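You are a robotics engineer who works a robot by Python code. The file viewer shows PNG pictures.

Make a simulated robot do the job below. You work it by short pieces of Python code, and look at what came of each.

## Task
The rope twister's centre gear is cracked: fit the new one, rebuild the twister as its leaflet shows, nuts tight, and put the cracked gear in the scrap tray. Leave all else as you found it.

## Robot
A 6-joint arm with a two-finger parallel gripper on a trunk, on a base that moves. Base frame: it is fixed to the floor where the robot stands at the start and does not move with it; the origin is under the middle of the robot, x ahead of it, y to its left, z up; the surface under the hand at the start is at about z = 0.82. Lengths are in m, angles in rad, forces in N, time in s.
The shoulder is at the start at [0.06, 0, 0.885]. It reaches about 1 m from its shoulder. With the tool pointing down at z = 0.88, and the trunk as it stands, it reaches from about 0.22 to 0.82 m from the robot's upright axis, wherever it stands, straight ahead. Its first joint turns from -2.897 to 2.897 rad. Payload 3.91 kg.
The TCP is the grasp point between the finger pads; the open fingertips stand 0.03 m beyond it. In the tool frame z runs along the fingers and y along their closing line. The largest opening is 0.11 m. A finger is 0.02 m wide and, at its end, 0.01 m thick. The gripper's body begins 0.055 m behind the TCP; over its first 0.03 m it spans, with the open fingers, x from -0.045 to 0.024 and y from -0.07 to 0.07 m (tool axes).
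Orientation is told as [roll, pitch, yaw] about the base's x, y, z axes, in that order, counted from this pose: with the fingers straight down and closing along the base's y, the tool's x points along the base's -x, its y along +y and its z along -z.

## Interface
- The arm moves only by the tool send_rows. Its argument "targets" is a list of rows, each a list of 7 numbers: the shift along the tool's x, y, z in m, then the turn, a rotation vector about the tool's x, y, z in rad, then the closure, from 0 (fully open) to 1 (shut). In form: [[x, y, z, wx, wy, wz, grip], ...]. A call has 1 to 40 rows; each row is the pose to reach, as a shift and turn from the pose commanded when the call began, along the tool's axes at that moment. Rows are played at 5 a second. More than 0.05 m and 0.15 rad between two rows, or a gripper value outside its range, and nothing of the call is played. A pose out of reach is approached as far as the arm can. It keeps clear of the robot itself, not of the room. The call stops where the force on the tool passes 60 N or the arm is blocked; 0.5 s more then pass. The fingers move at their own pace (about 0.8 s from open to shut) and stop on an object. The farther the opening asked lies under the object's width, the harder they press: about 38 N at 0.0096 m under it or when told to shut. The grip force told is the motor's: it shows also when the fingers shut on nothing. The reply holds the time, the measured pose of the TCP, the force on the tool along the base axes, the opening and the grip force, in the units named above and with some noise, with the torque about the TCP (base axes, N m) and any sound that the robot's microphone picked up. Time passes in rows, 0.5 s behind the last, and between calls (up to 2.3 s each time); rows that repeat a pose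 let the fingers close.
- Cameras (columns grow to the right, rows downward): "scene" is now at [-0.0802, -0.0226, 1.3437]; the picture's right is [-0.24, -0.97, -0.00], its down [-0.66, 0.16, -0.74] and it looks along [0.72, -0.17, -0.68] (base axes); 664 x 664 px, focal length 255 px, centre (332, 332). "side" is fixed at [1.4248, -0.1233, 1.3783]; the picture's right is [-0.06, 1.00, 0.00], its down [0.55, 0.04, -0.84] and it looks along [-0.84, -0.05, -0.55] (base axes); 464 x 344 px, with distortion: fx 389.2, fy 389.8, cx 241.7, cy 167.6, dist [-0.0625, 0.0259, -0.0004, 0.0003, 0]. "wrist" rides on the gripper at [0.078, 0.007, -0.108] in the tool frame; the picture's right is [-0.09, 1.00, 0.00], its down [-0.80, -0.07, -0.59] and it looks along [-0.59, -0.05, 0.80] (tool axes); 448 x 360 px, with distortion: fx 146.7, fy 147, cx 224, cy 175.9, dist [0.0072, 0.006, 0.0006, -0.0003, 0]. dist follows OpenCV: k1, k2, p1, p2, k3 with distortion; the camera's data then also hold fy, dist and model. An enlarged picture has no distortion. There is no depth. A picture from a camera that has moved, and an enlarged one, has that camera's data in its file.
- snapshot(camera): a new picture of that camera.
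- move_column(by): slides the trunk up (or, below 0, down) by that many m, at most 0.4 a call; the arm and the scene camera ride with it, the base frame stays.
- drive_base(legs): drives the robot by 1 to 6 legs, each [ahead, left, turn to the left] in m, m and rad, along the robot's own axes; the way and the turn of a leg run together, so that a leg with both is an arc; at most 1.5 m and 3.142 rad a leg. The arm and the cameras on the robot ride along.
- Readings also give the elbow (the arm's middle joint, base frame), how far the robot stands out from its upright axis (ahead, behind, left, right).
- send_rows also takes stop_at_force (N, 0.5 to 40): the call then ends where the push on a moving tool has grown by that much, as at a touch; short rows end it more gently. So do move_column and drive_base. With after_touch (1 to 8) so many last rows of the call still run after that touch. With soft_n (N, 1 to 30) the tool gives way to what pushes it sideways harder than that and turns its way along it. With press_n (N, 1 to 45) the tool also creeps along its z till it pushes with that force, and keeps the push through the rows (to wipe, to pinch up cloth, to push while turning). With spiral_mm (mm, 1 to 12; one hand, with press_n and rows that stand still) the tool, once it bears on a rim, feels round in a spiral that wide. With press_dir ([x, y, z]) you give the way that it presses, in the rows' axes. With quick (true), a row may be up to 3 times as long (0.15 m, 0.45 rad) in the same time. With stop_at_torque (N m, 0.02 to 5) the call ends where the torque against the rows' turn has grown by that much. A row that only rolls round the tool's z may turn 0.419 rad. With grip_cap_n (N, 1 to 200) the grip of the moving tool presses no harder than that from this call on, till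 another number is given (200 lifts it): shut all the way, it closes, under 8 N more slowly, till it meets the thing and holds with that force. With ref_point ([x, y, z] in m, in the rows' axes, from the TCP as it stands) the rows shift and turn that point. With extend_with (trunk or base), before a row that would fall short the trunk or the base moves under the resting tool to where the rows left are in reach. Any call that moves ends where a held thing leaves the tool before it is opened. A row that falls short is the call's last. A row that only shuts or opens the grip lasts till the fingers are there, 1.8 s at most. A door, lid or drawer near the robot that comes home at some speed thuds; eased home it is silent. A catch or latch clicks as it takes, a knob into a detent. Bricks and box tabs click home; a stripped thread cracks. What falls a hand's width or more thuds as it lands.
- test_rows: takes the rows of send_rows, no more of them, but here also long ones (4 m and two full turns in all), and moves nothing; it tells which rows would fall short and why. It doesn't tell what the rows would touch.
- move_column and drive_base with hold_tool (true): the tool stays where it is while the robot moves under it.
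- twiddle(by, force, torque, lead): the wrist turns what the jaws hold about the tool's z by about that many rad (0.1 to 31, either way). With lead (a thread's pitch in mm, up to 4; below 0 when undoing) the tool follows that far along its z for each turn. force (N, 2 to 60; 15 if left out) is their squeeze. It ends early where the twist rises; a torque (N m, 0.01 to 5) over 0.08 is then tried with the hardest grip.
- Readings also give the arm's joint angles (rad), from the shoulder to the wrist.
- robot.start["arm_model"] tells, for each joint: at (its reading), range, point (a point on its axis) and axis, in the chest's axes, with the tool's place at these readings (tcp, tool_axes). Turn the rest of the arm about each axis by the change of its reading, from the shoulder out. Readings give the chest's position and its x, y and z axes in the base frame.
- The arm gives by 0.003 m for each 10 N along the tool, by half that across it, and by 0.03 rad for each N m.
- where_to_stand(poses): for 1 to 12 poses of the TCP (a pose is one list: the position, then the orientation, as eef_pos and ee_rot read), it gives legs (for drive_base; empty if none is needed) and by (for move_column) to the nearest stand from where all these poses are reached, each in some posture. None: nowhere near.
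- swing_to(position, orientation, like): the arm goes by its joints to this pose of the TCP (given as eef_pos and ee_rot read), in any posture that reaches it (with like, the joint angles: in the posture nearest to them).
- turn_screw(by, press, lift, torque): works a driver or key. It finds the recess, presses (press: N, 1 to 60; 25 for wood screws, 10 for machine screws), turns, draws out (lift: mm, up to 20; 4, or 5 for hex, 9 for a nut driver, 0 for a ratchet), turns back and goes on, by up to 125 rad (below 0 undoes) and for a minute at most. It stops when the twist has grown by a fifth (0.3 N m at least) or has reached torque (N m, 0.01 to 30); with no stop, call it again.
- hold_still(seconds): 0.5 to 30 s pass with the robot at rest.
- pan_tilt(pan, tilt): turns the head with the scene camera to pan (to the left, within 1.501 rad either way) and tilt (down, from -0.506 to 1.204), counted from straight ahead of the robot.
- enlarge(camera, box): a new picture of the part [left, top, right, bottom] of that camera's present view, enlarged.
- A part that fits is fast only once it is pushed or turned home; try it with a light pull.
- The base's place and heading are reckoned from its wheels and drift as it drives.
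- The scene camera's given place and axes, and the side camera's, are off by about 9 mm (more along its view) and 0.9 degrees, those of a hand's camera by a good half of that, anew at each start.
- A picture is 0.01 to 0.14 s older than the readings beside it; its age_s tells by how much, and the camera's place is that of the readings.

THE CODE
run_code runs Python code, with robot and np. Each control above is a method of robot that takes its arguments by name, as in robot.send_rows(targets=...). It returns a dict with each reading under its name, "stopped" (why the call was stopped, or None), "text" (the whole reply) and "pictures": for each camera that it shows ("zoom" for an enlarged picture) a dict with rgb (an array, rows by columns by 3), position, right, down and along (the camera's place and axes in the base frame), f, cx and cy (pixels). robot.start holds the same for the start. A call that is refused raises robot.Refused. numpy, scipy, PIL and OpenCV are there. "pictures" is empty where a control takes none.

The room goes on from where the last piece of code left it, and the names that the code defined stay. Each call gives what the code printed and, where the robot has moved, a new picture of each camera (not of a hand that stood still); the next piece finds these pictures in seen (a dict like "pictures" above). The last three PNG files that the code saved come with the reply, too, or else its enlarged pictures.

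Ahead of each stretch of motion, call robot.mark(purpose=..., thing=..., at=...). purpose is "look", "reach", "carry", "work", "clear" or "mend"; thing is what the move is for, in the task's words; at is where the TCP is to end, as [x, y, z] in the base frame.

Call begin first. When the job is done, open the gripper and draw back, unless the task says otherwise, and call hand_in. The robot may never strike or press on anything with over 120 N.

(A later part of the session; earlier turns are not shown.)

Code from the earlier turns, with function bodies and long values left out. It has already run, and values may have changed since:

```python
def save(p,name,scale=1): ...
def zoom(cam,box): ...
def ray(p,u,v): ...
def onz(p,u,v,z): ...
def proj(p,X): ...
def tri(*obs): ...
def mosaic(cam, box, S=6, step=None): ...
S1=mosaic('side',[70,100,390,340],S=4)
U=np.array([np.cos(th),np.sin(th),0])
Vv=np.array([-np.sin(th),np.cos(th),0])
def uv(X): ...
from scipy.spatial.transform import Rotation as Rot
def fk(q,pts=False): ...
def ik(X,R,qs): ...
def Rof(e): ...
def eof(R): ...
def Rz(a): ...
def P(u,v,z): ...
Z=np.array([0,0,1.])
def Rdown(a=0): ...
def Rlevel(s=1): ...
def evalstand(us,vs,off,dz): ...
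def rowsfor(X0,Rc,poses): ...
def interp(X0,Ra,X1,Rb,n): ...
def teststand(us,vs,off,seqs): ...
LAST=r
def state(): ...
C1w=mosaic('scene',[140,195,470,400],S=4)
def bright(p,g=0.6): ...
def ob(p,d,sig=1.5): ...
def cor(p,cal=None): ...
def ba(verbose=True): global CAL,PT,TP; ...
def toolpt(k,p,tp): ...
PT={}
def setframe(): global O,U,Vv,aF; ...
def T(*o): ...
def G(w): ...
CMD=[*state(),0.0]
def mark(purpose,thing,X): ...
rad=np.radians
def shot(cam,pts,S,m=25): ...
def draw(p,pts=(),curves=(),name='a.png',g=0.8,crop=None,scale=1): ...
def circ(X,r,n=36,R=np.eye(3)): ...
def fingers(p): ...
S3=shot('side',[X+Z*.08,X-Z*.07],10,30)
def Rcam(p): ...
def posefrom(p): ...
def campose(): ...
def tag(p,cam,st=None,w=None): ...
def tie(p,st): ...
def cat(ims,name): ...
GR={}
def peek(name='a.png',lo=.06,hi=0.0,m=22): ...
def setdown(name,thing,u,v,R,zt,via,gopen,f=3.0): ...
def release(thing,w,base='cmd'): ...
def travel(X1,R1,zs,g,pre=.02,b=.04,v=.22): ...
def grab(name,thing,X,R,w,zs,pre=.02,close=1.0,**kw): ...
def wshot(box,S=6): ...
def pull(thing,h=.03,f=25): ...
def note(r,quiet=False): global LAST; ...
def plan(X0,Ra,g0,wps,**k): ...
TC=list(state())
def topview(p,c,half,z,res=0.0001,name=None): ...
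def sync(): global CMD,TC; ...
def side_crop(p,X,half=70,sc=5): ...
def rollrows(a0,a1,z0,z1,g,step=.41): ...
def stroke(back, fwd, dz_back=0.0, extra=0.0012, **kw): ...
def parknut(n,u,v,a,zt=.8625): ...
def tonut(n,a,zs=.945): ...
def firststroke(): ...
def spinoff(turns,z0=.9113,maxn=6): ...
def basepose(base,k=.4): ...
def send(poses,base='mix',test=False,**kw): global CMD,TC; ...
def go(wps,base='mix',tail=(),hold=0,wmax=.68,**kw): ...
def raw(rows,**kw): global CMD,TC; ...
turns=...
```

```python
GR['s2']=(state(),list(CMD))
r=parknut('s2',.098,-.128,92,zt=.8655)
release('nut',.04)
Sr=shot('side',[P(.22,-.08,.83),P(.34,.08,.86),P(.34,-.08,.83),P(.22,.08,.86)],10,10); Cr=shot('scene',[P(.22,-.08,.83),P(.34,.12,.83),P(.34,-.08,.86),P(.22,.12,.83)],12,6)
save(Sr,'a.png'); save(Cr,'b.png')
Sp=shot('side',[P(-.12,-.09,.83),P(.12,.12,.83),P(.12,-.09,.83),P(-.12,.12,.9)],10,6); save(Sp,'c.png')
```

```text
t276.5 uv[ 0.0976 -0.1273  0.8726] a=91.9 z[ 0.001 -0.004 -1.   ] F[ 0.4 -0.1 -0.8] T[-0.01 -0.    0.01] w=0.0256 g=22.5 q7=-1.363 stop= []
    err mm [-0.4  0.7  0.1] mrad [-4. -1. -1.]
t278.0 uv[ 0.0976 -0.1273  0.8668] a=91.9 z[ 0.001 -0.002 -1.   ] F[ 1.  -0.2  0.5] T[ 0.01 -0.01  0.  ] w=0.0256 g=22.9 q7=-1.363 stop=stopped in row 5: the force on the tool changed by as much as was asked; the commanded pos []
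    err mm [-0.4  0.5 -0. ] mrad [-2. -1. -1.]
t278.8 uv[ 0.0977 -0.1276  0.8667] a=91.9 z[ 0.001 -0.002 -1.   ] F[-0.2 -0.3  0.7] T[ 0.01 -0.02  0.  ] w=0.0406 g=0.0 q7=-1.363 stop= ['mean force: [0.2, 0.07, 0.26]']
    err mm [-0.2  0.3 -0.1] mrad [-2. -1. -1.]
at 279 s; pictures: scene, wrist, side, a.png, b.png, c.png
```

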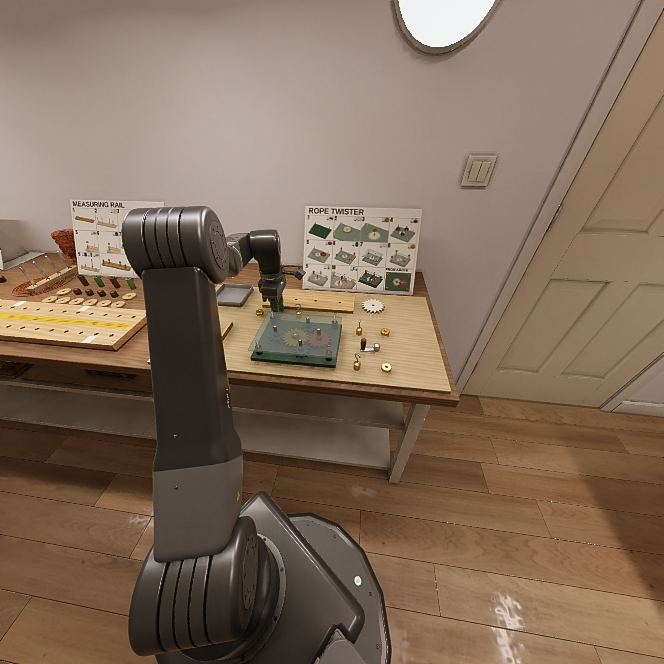

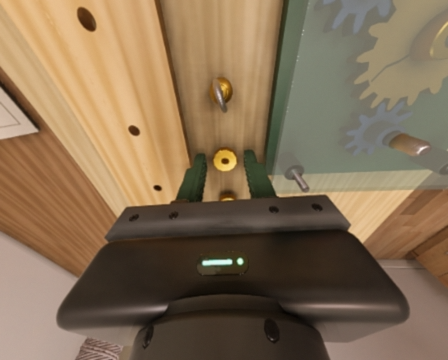

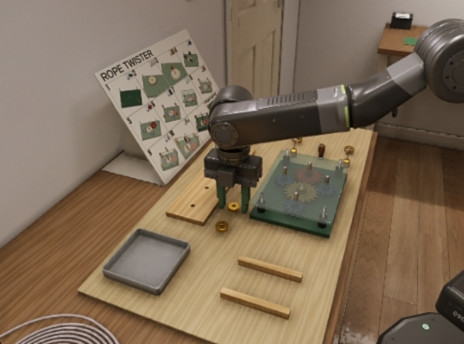

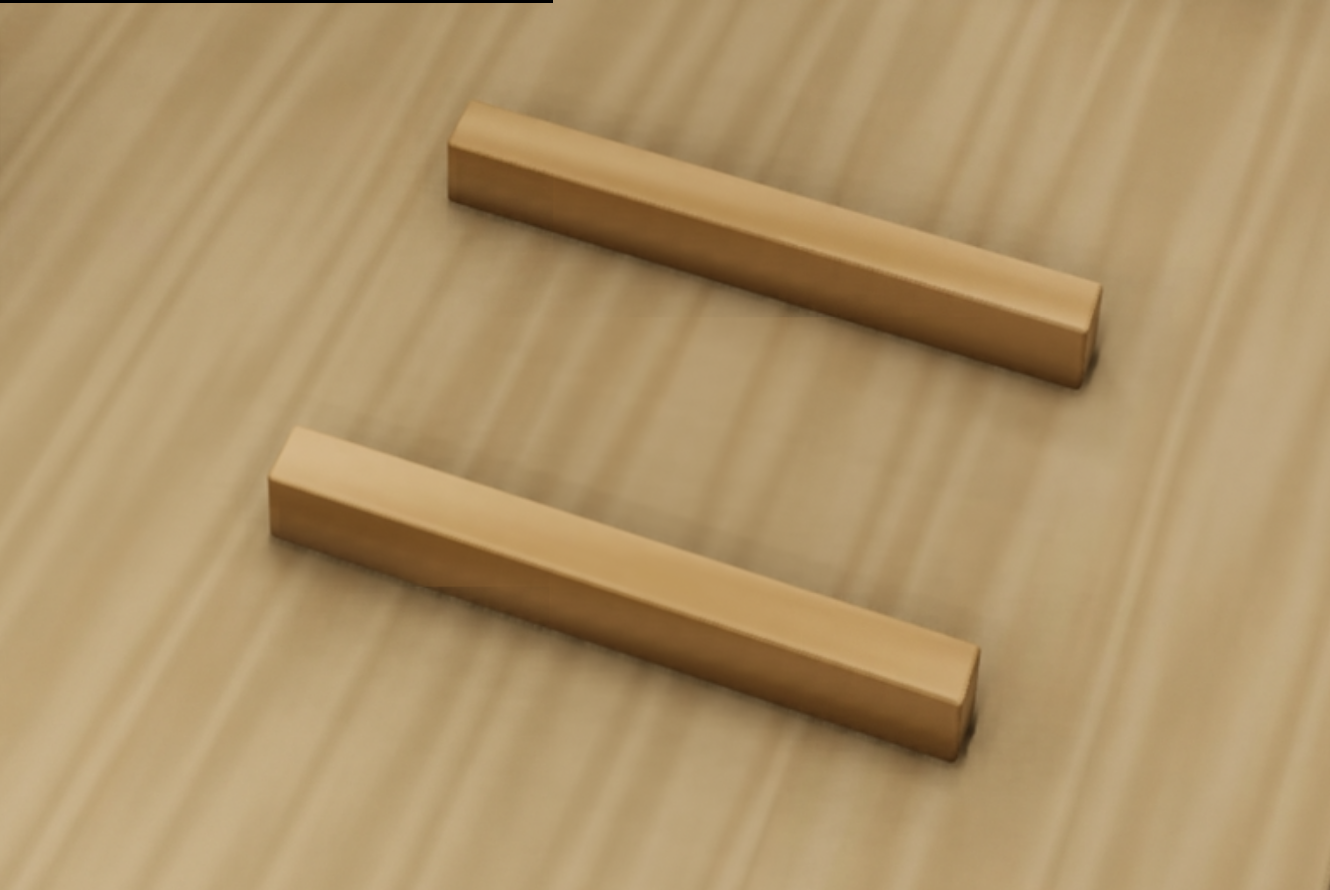

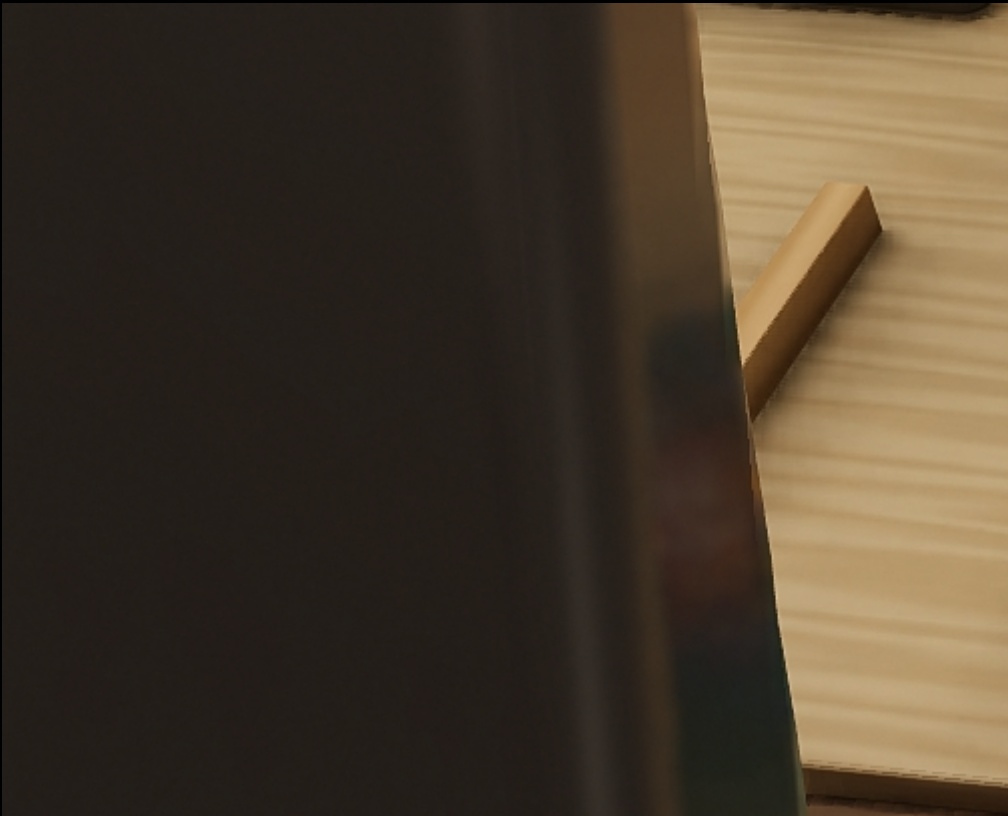

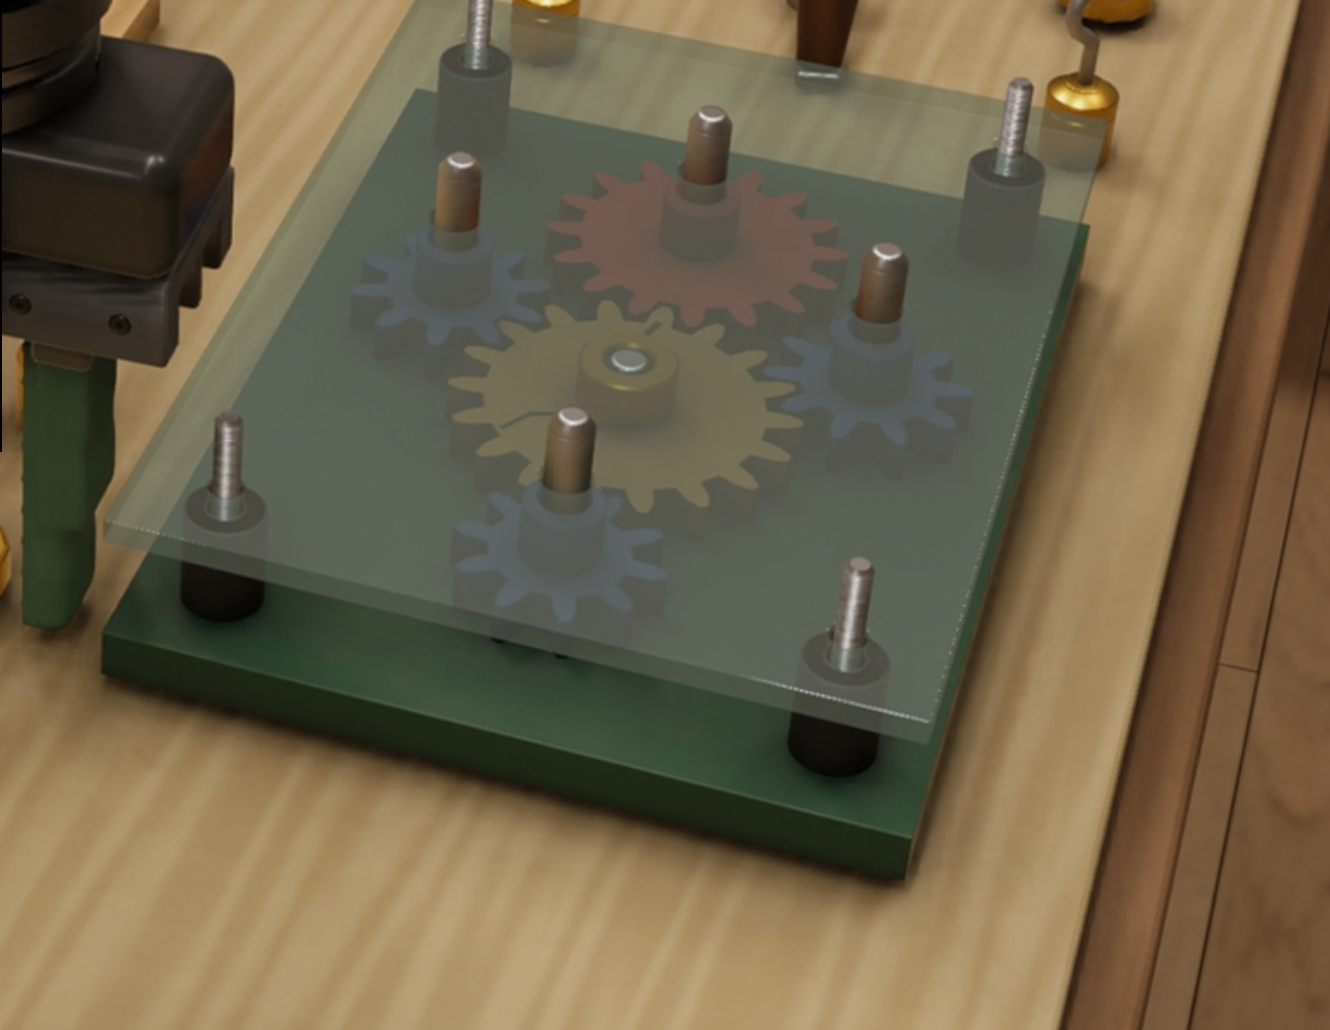

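```python
print('rail1 back-right top',T((Sr,472,101),(Cr,865,185)),'back-left top',T((Sr,448,144),(Cr,826,183)))
print('rail2 front-left top',T((Sr,960,702),(C1w,178,601)),'rail1 front-left top',T((Sr,1085,331),(C1w,285,610)),'bot',T((Sr,1080,389),(C1w,291,623)))
for z in(.8335,):
    for n,px in dict(r1b=(449,200),r1f=(1080,389),r2b=(270,535),r2f=(955,762)).items(): print(n,uv(onz(cor(Sr),*px,z)))
for z in(.846,.848):
    for n,px in dict(r1b=(448,144),r1f=(1085,331),r2b=(269,477),r2f=(960,702),r2ff=(980,648)).items(): print(n,uv(onz(cor(Sr),*px,z)))
print('mat edge',uv(onz(cor(Sp),1062,1020,.8335)),uv(onz(cor(Sp),1295,10,.8335)))
print('table edge',uv(onz(cor(Sp),1165,980,.822)),uv(onz(cor(S1),1234,128,.822)),T((S1,1234,128),(C1w,1276,812)))
for k in('s1','s2','s3','s4','post','b1','b2','b3','b4'): print(k,proj(cor(Sp),PT[k]).round(1))
for n,px in dict(A=(573,415),B=(461,160),C=(887,250),R=(712,114)).items(): print(n,[uv(onz(cor(Sp),*px,z)) for z in(.893,.895)])
# finger profile from the side picture S3
c=cor(S3); X,R=S3['st']
def inplane(p,u,v,x):
    o,d=ray(cor(p),u,v); X,R=p['st']; n=R[:,0]; t=((X+n*x-o)@n)/(d@n); return R.T@(o+d*t-X)
for px in[(414,777),(462,765),(473,672),(493,668),(515,500),(527,480),(628,470),(640,380),(655,250),(96,430),(105,250),(182,740),(177,640),(186,460)]: print(px,inplane(S3,*px,-.0095 if 170<px[0]<530 else -.0225))
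```

```text
rail1 back-right top (array([ 0.2286, -0.0587,  0.8488]), [0.0001, 0.0001]) back-left top (array([ 0.2396, -0.059 ,  0.8483]), [0.0001, 0.0001])
rail2 front-left top (array([0.318 , 0.0595, 0.8473]), [0.0005, 0.0005]) rail1 front-left top (array([0.2382, 0.0593, 0.8472]), [0.0002, 0.0002]) bot (array([0.2387, 0.0593, 0.8336]), [0.0005, 0.0005])
r1b [ 0.2393 -0.0591  0.8335]
r1f [0.2391 0.0597 0.8335]
r2b [ 0.3191 -0.0594  0.8335]
r2f [0.3186 0.0595 0.8335]
r1b [ 0.2375 -0.06    0.846 ]
r1f [0.2371 0.059  0.846 ]
r2b [ 0.3173 -0.06    0.846 ]
r2f [0.3167 0.0589 0.846 ]
r2ff [0.3059 0.0592 0.846 ]
r1b [ 0.2393 -0.0593  0.848 ]
r1f [0.2388 0.0592 0.848 ]
r2b [ 0.3187 -0.0593  0.848 ]
r2f [0.3182 0.0592 0.848 ]
r2ff [0.3074 0.0595 0.848 ]
mat edge [0.1363 0.1199 0.8335] [-0.2623  0.1192  0.8335]
table edge [0.1061 0.1368 0.822 ] [-0.4131  0.1338  0.822 ] (array([-0.4142,  0.1324,  0.8233]), [0.0022, 0.0022])
s1 [481.5 -23.5]
s2 [228.1 415.7]
s3 [856.9 564.3]
s4 [1020.9   81.4]
post [627.8 359.9]
b1 [415.7  87.7]
b2 [101.1 632.2]
b3 [906.5 838.8]
b4 [1089.2  225.4]
A [array([ 0.0634, -0.    ,  0.893 ]), array([0.066 , 0.0005, 0.895 ])]
B [array([-0.0201, -0.0481,  0.893 ]), array([-0.0171, -0.0474,  0.895 ])]
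C [array([-0.02  ,  0.0486,  0.893 ]), array([-0.017 ,  0.0489,  0.895 ])]
R [array([-0.06  ,  0.0003,  0.893 ]), array([-0.0568,  0.0008,  0.895 ])]
(414, 777) [-0.0095  0.0209  0.0298]
(462, 765) [-0.0095  0.031   0.0256]
(473, 672) [-0.0095  0.0305  0.0018]
(493, 668) [-0.0095  0.0346  0.0004]
(515, 500) [-0.0095  0.0342 -0.0407]
(527, 480) [-0.0095  0.0361 -0.0456]
(628, 470) [-0.0225  0.0551 -0.0563]
(640, 380) [-0.0225  0.0547 -0.0768]
(655, 250) [-0.0225  0.0535 -0.1052]
(96, 430) [-0.0225 -0.0547 -0.0553]
(105, 250) [-0.0225 -0.0556 -0.0962]
(182, 740) [-0.0095 -0.0309  0.026 ]
(177, 640) [-0.0095 -0.034   0.0006]
(186, 460) [-0.0095 -0.0356 -0.0436]
at 279 s; pictures: none, as the robot has not moved
```

```python
def chest(): return np.array(LAST['chest position']),np.array(LAST['chest axes']).T
def ikw(X,R,qs):
    c,A=chest(); return ik(A.T@(X-c),A.T@R,qs)
def fkw(q):
    c,A=chest(); X,R,Pp=fk(q,True); return c+A@X,A@R,c+Pp@A.T
qn=np.array(LAST['joint angles']); RL=Rlevel(-1)
qup,e=ikw(P(.085,-.10,.975),Rdown(rad(92)),qn); print(qup,e)
for n,X in dict(pre=P(.018,.135,.90),pre2=P(.018,.135,.8765),g=P(.018,.087,.8765),up=P(.018,.087,.92),r=P(.2915,.127,.92),rd=P(.2915,.127,.85),rb=P(.2915,.17,.85),rbu=P(.2915,.17,.95)).items():
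    q,e=ikw(X,RL,[.8,.7,0,2.3,.2,-1.5,-1.57]); print(n,q,round(e,4))
qe,e=ikw(P(.018,.135,.90),RL,[.8,.7,0,2.3,.2,-1.5,-1.57])
for s in np.linspace(0,1,11):
    X,R,Pp=fkw(qup+(qe-qup)*s)
    cs=[X+R@np.array(c) for c in [(0,.03,.03),(0,-.03,.03),(0,.056,-.055),(0,-.056,-.055),(.09,0,-.1)]]
    print(round(s,1),uv(X),'tip',uv(cs[0]),'body',uv(cs[2]),'wrist',uv(Pp[5]))
```

```text
[ 0.7409  0.715   0.      0.8878 -0.      1.537  -1.3713] 5.658583297440442e-10
pre [ 0.542   0.6223  0.      2.4695  0.4338 -1.5274 -1.5912] 0.0
pre2 [ 0.5423  0.7786  0.      2.4706  0.4353 -1.6702 -1.525 ] 0.0
g [ 0.6327  0.7211  0.      2.3481  0.3434 -1.5043 -1.5947] 0.0
up [ 0.634   0.5042  0.      2.3381  0.3557 -1.291  -1.6731] 0.0
r [-0.1292  0.5812  0.      1.8964  1.1924 -1.2914 -2.18  ] 0.0
rd [-0.1364  0.7939  0.      1.8993  1.1511 -1.3791 -1.9772] 0.0
rb [-0.2425  0.7839  0.      1.9472  1.2444 -1.434  -1.9579] 0.0
rbu [-0.2324  0.467   0.      1.9313  1.297  -1.3293 -2.2797] 0.0
0.0 [ 0.085  -0.0999  0.975 ] tip [ 0.0839 -0.07    0.945 ] body [ 0.083 -0.044  1.03 ] wrist [ 0.0851 -0.0999  1.18  ]
0.1 [ 0.1089 -0.1109  0.9248] tip [ 0.1095 -0.0855  0.8908] body [ 0.1012 -0.0478  0.9708] wrist [ 0.0928 -0.0818  1.1271]
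0.2 [ 0.1285 -0.113   0.8825] tip [ 0.1314 -0.0927  0.8453] body [ 0.1171 -0.044   0.9183] wrist [ 0.0977 -0.0554  1.0768]
0.3 [ 0.1412 -0.1068  0.849 ] tip [ 0.1465 -0.0922  0.8095] body [ 0.1285 -0.0334  0.8736] wrist [ 0.0994 -0.0215  1.0306]
0.4 [ 0.1453 -0.0929  0.8247] tip [ 0.1528 -0.0844  0.7838] body [ 0.1335 -0.0164  0.8377] wrist [0.0976 0.0192 0.9896]
0.5 [ 0.1401 -0.0716  0.8102] tip [ 0.149  -0.0696  0.7688] body [0.1308 0.0063 0.8112] wrist [0.0923 0.0656 0.9548]
0.6 [ 0.1257 -0.0432  0.8059] tip [ 0.135  -0.048   0.7648] body [0.1201 0.0343 0.7948] wrist [0.0835 0.1166 0.9272]
0.7 [ 0.1037 -0.0079  0.8125] tip [ 0.1121 -0.0195  0.7725] body [0.1018 0.0671 0.7894] wrist [0.0714 0.1709 0.9075]
0.8 [0.0764 0.034  0.8303] tip [0.0827 0.0158 0.7925] body [0.0771 0.1044 0.7955] wrist [0.0561 0.2271 0.8962]
0.9 [0.0467 0.082  0.8596] tip [0.05   0.0575 0.8251] body [0.0483 0.1456 0.8137] wrist [0.0382 0.2839 0.8937]
1.0 [0.018 0.135 0.9  ] tip [0.018 0.105 0.87 ] body [0.018 0.19  0.844] wrist [0.0181 0.34   0.9   ]
at 279 s; pictures: none, as the robot has not moved
```

```python
def Rpitch(deg,a=90): return Rot.from_rotvec(-U*rad(deg)).as_matrix()@Rdown(rad(a))
print(np.round(Rpitch(90)-RL,3).max())
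def swingcheck(qa,qb):
    out=[]
    for s in np.linspace(0,1,11):
        X,R,Pp=fkw(qa+(qb-qa)*s); out.append(uv(X))
    return np.array(out)
for A,pa,B in[((.06,.0,1.02),30,(.018,.135,.96)),((.05,.05,1.0),35,(.018,.135,.95)),((.05,.06,.99),30,(.018,.135,.93))]:
    qa,e=ikw(P(*A),Rpitch(pa),qup); qb,e2=ikw(P(*B),RL,qe); print(qa,qb,round(e,4),round(e2,4)); print(swingcheck(qa,qb).T.round(3))
```

```text
-0.0
[ 0.6868  0.2408  0.      1.5531 -0.1906  0.8495 -1.1925] [ 0.5496  0.2328  0.      2.4147  0.4752 -1.1259 -1.7889] 0.0 0.0
[[ 0.06   0.081  0.098  0.109  0.114  0.112  0.104  0.09   0.069  0.045
   0.018]
 [ 0.    -0.001  0.001  0.006  0.015  0.026  0.041  0.058  0.08   0.105
   0.135]
 [ 1.02   0.998  0.979  0.965  0.955  0.948  0.945  0.944  0.946  0.951
   0.96 ]]
[ 0.6645  0.1186  0.      1.7915 -0.2894  0.6621 -1.0829] [ 0.5473  0.2931  0.      2.4286  0.463  -1.1925 -1.7534] 0.0 0.0
[[0.05  0.072 0.089 0.101 0.106 0.105 0.097 0.084 0.065 0.043 0.018]
 [0.05  0.047 0.046 0.049 0.053 0.059 0.068 0.079 0.094 0.112 0.135]
 [1.    0.979 0.962 0.95  0.941 0.936 0.933 0.933 0.936 0.941 0.95 ]]
[ 0.666   0.1294  0.      1.7702 -0.2253  0.7501 -1.1347] [ 0.544   0.4208  0.      2.451   0.4453 -1.3279 -1.6853] 0.0 0.0
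[[0.05  0.073 0.09  0.102 0.107 0.105 0.097 0.082 0.064 0.041 0.018]
 [0.06  0.052 0.048 0.048 0.05  0.055 0.064 0.076 0.091 0.111 0.135]
 [0.99  0.964 0.943 0.927 0.915 0.907 0.904 0.904 0.908 0.917 0.93 ]]
at 279 s; pictures: none, as the robot has not moved
```

```python
ZP=.8765; UG=.018
mark('reach','clear plate',P(UG,.087,ZP))
X,R=state()
go([(X+Z*.075,R,CMD[2],.18,.04),(P(.06,0,1.02),Rpitch(30),G(.016),.22)])
qb,e=ikw(P(UG,.135,.96),RL,qe)
r=note(robot.swing_to(position=[float(x) for x in P(UG,.135,.96)],orientation=[float(x) for x in eof(RL)],like=[float(x) for x in qb]))
print(r['joint angles']); g=CMD[2]; TC=[P(UG,.135,.96),RL.copy()]; CMD=[*TC,g]
print(np.round((state()[0]-TC[0])*1000,1))
go([(P(UG,.135,ZP+.002),RL,g,.12,.015),(P(UG,.122,ZP),RL,g,.06)])
print(LAST['joint angles'])
Ca,Sa=peek('a.png',lo=.06,hi=.06); Wa=wshot([150,60,300,210]); save(Wa,'b.png')
```

```text
t280.9 uv[0.0599 0.0004 1.0191] a=90.1 z[-0.001 -0.499 -0.867] F[-0.6 -0.3 -0.3] T[-0.02  0.03 -0.01] w=0.0158 g=0.1 q7=-1.196 stop= []
    err mm [-0.1  0.4 -0.9] mrad [2. 2. 2.]
t284.6 uv[0.0186 0.1342 0.9587] a=90.1 z[ 0.002 -1.    -0.005] F[-0.1  0.2  1.3] T[-0.02  0.04  0.  ] w=0.0158 g=0.2 q7=-1.792 stop= []
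[0.552, 0.232, 0.0, 2.409, 0.475, -1.114, -1.792]
[ 0.4 -0.9 -1.3]
t286.8 uv[0.0174 0.1218 0.8785] a=90.0 z[-0.    -1.     0.004] F[-0.2  0.  -0.6] T[ 0.    0.03 -0.01] w=0.0158 g=0.1 q7=-1.553 stop= []
    err mm [-0.6 -0.2  2. ] mrad [-4. -1. -0.]
[0.579, 0.75, 0.0, 2.433, 0.396, -1.613, -1.553]
at 287 s; pictures: scene, wrist, side, a.png, b.png
```

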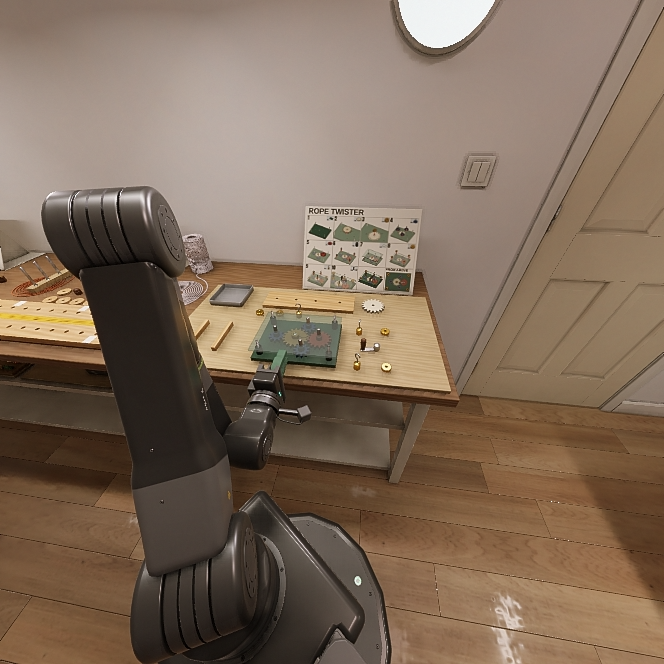

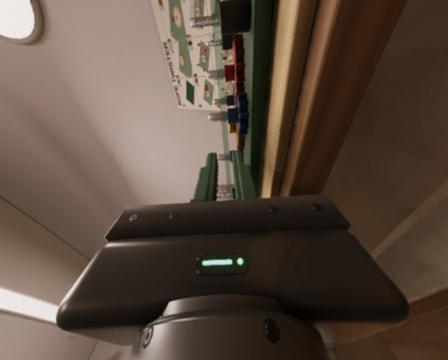

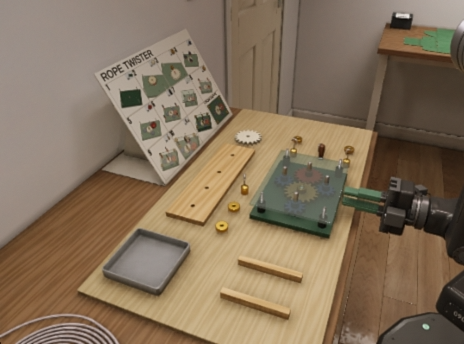

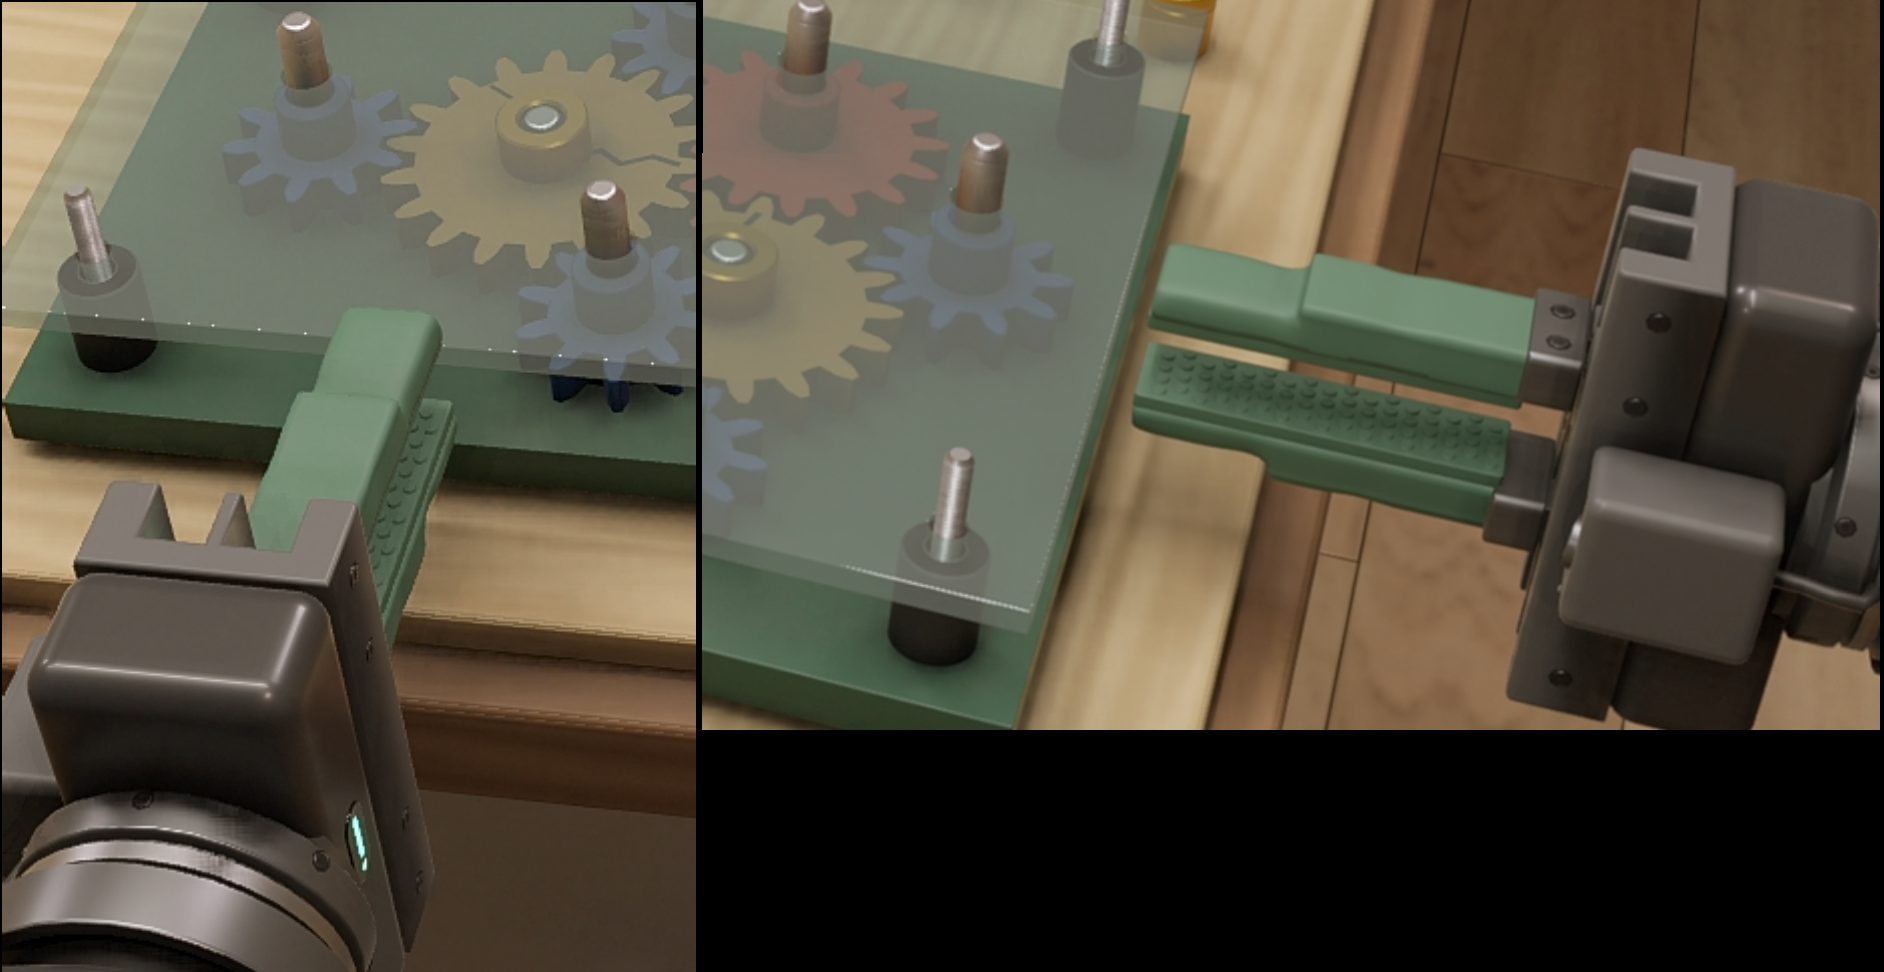

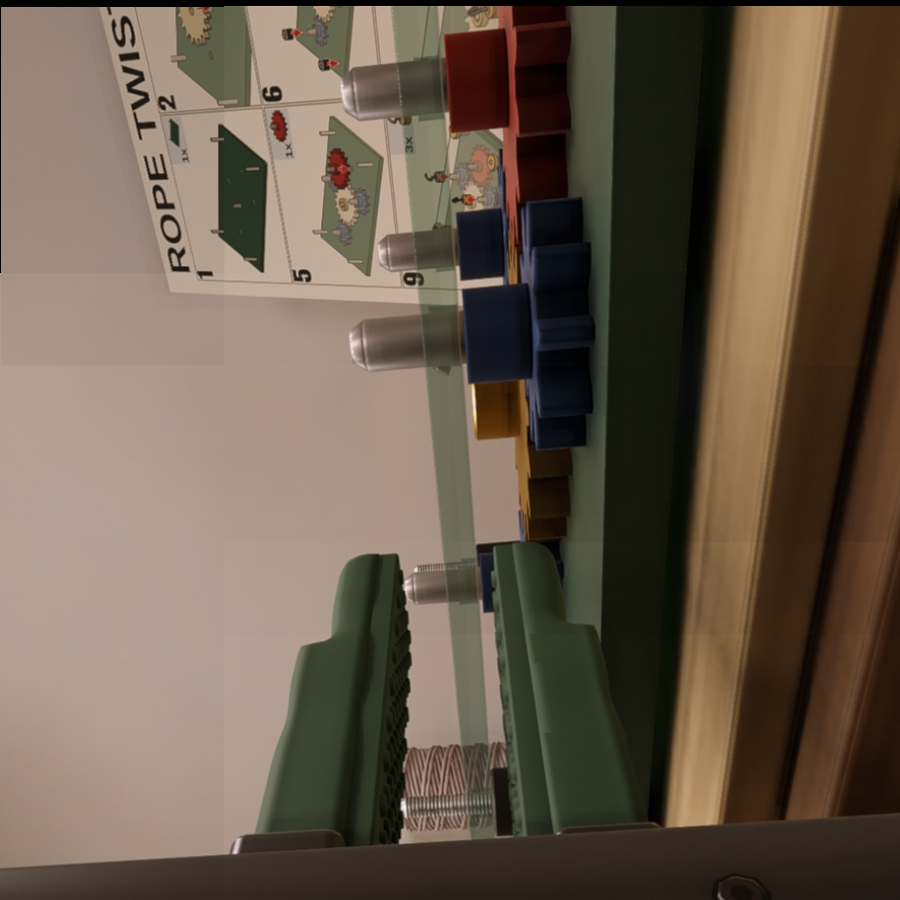

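```python
Cp0=shot('scene',[P(-.12,-.09,.9),P(.12,.09,.83),P(.12,-.09,.9),P(-.12,.09,.83)],12,4); Sp0=shot('side',[P(-.12,-.09,.9),P(.12,.09,.83),P(.12,-.09,.83),P(-.12,.09,.9)],10,4)
r=go([(P(UG,.087,ZP),RL,CMD[2],.03)],stop_at_force=6)
if not r['stopped']:
    r=send([(TC[0],TC[1],1.0)]*3,'tc')
GR['plate']=(state(),list(TC))
Ca,Sa=peek('a.png',lo=.06,hi=.03); Wa=wshot([170,20,290,210]); save(Wa,'b.png')
```

```text
t288.7 uv[0.0166 0.0879 0.8754] a=89.9 z[-0.002 -1.     0.004] F[0.  0.6 0.2] T[-0.03  0.    0.01] w=0.0158 g=0.1 q7=-1.593 stop= []
    err mm [-1.4  0.9 -1.1] mrad [-4. -1. -2.]
t289.6 uv[0.0163 0.0881 0.8753] a=89.9 z[-0.001 -1.    -0.006] F[-0.4 -0.   0. ] T[0.1  0.03 0.02] w=0.0057 g=38.1 q7=-1.595 stop= ['mean force: [-0.36, -0.08, -0.01]']
    err mm [-1.7  1.1 -1.2] mrad [ 6.  1. -1.]
at 290 s; pictures: scene, wrist, side, a.png, b.png
```

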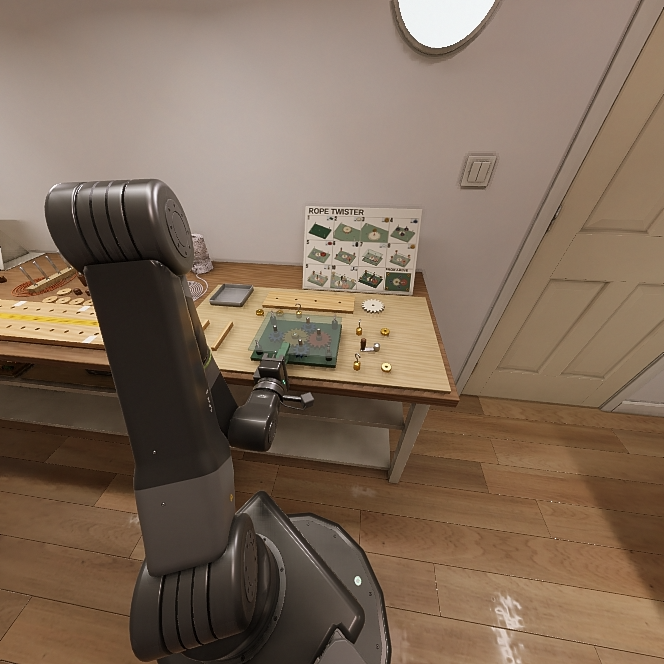

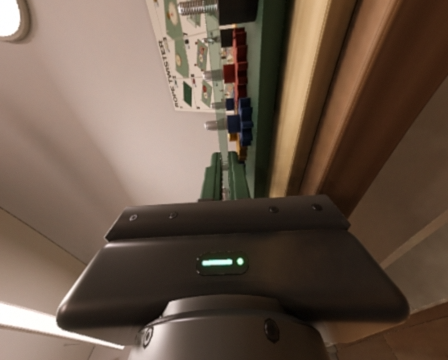

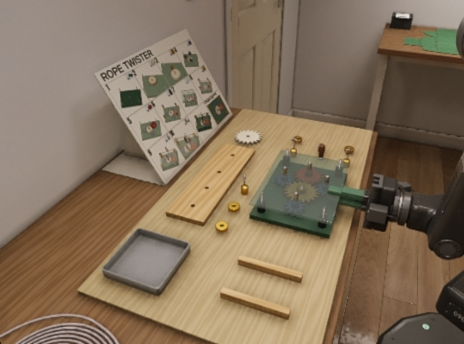

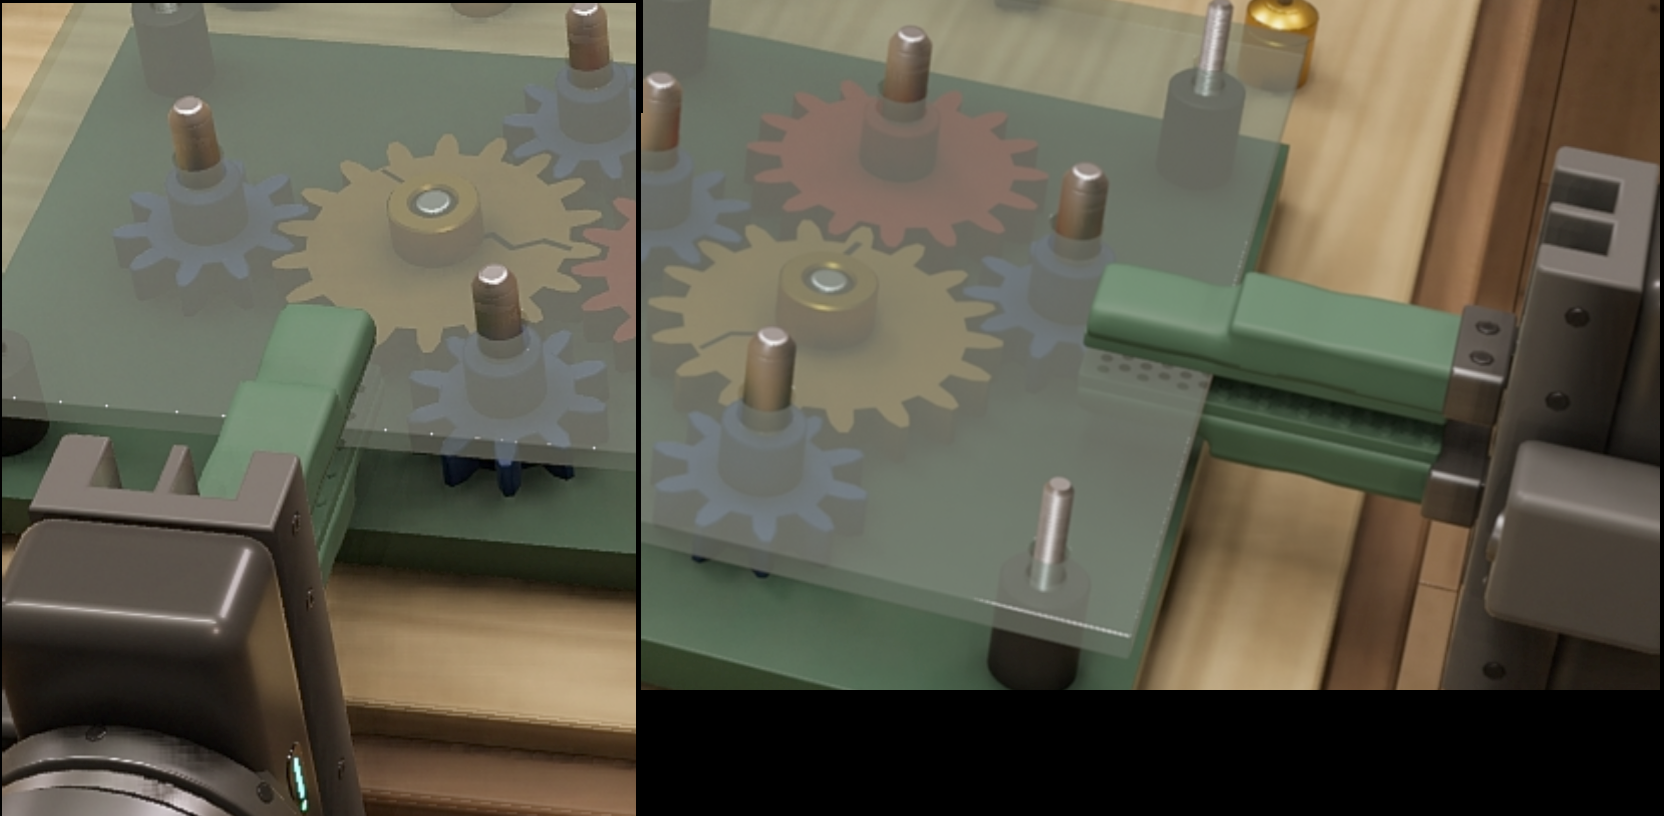

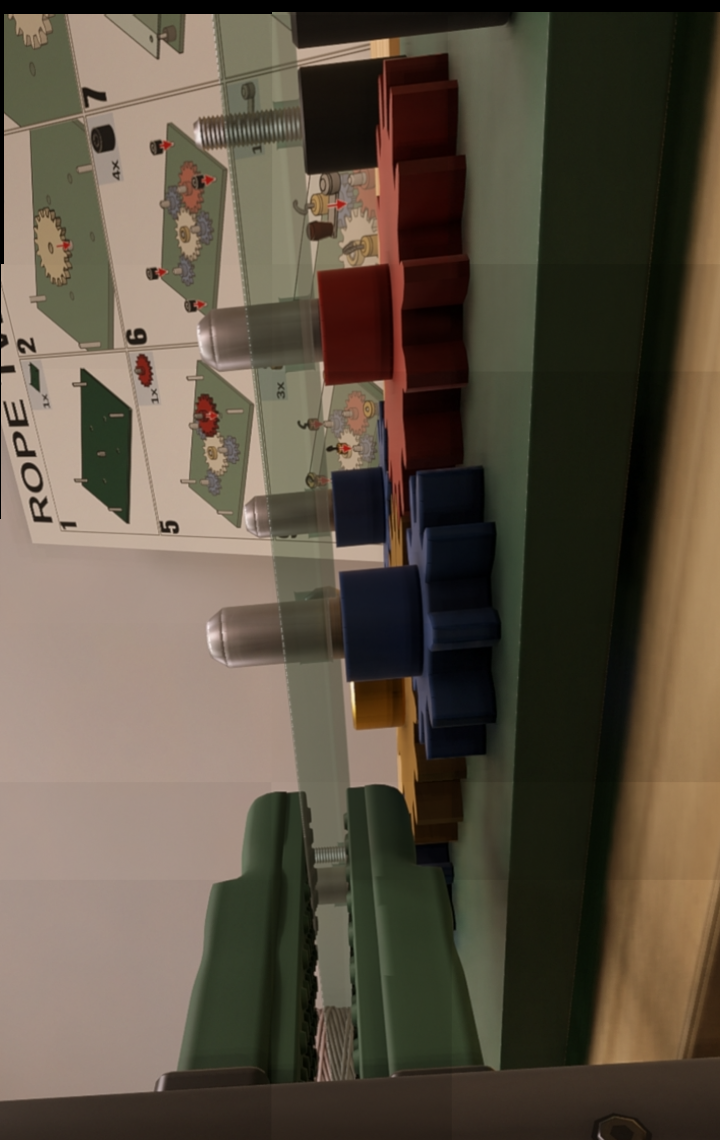

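```python
Wp0=Wa
mark('work','clear plate',P(UG,.087,ZP+.035))
Xg=(state()[0]+TC[0])/2; Xg[2]=ZP
r=go([(Xg+Z*.010,RL,1.,.012)],base='tc',stop_at_force=10)
Wa=wshot([170,20,290,210]); cat([Wp0,Wa],'b.png')
```

```text
t290.9 uv[0.0164 0.0889 0.886 ] a=89.9 z[-0.001 -1.    -0.008] F[-0.1 -1.  -2.1] T[ 0.22 -0.06 -0.01] w=0.0057 g=37.6 q7=-1.611 stop= []
    err mm [-0.7  1.4 -0.5] mrad [ 8. -0. -1.]
at 291 s; pictures: scene, wrist, side, b.png
```

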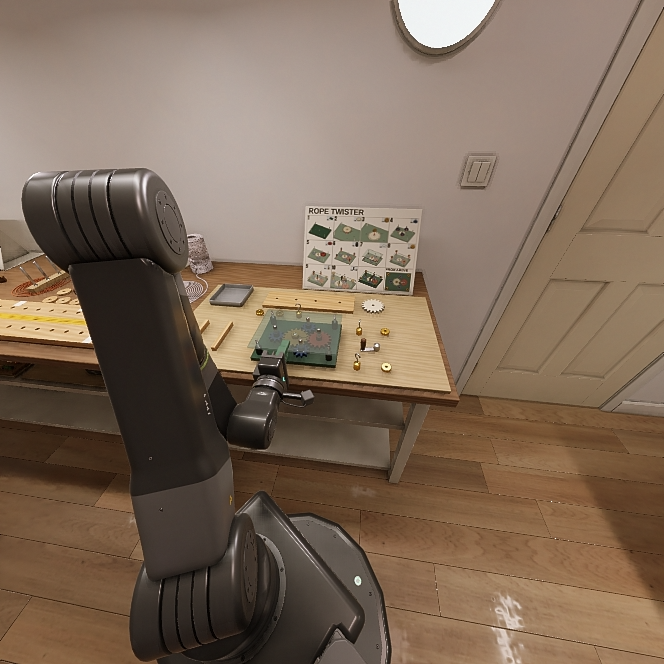

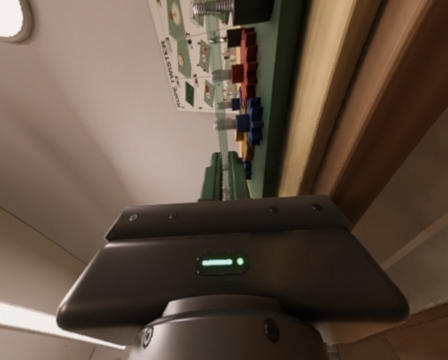

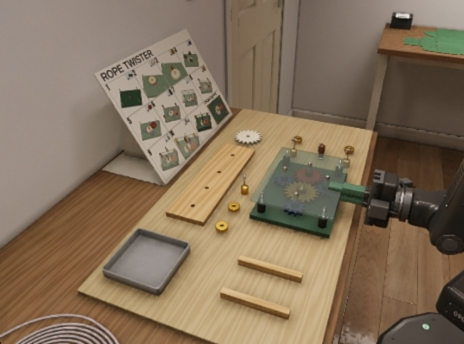

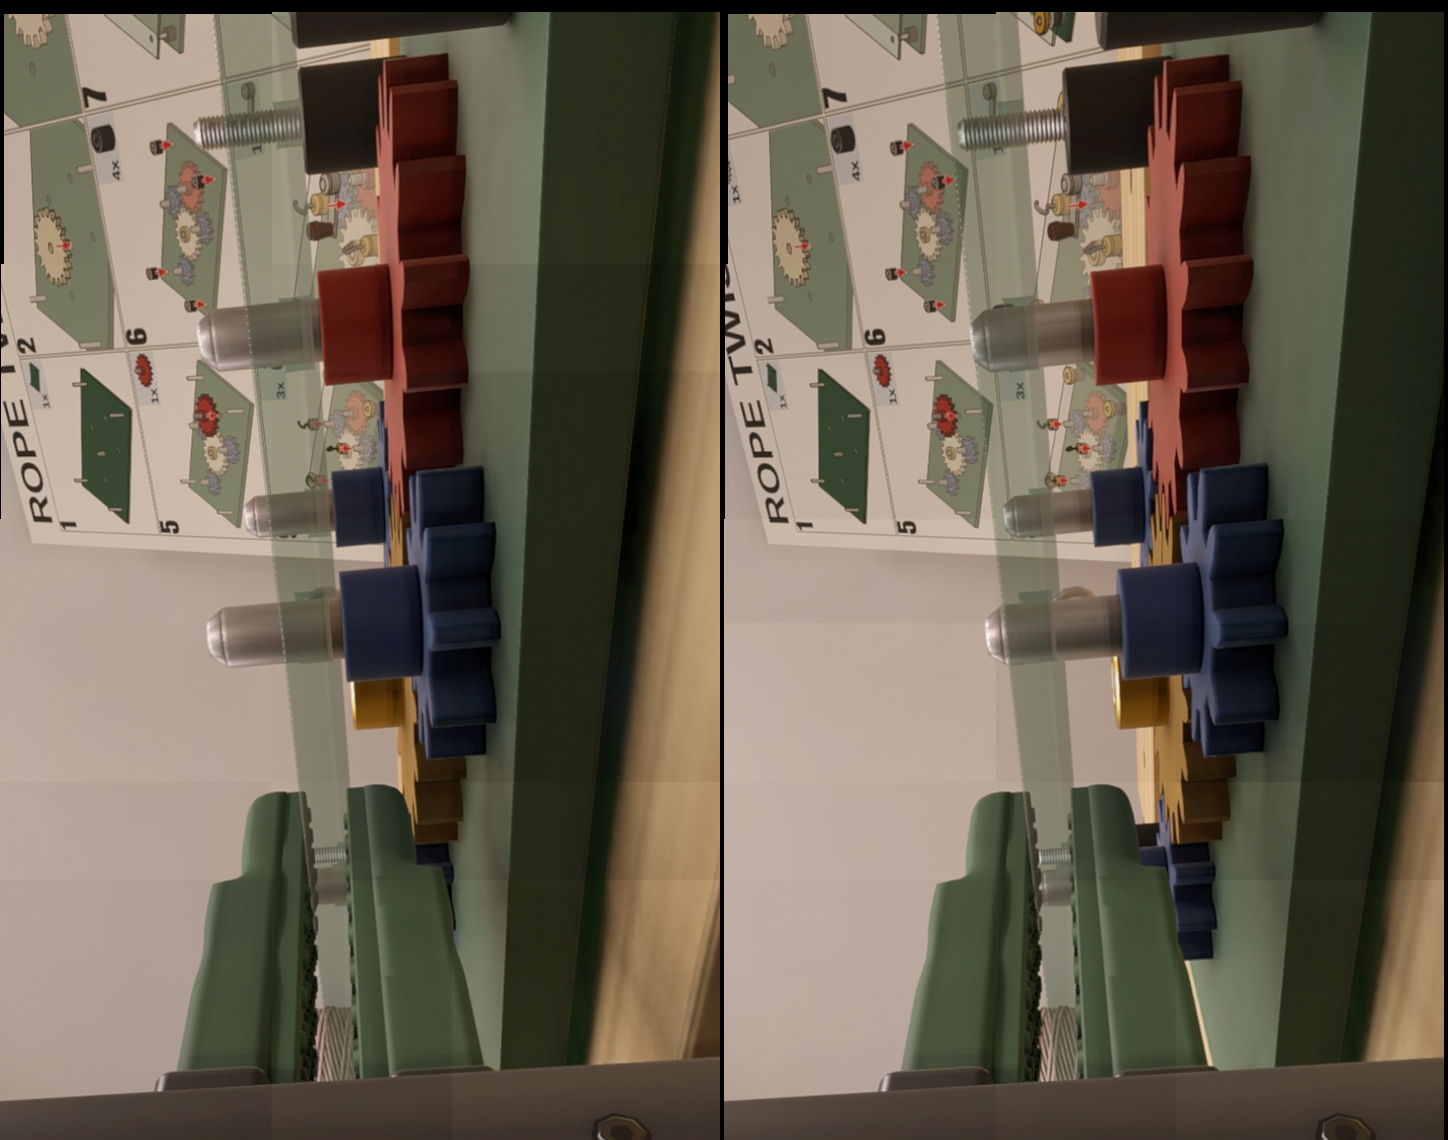

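```python
RLp=Rot.from_rotvec(-U*.007).as_matrix()@RL
r=go([(Xg+Z*.034,RLp,1.,.02)],base='tc',stop_at_force=8)
Wp1=wshot([170,20,290,210]); save(Wp1,'b.png')
box=[P(-.12,-.09,.92),P(.12,.09,.83),P(.12,-.09,.92),P(-.12,.09,.83),P(.12,.09,.92),P(.12,-.09,.83),P(-.12,.09,.92)]
Cp1=shot('scene',box,12,4); Sp1=shot('side',box,10,4); STp1=state()
save(Cp1,'a.png'); save(Sp1,'c.png')
```

```text
t292.7 uv[0.0181 0.0889 0.9091] a=89.9 z[-0.002 -1.     0.004] F[ 0.4 -0.1 -3. ] T[ 0.27 -0.05  0.01] w=0.0057 g=38.0 q7=-1.655 stop= []
    err mm [ 1.   1.4 -1.4] mrad [ 3.  1. -2.]
at 293 s; pictures: scene, wrist, side, b.png, a.png, c.png
```

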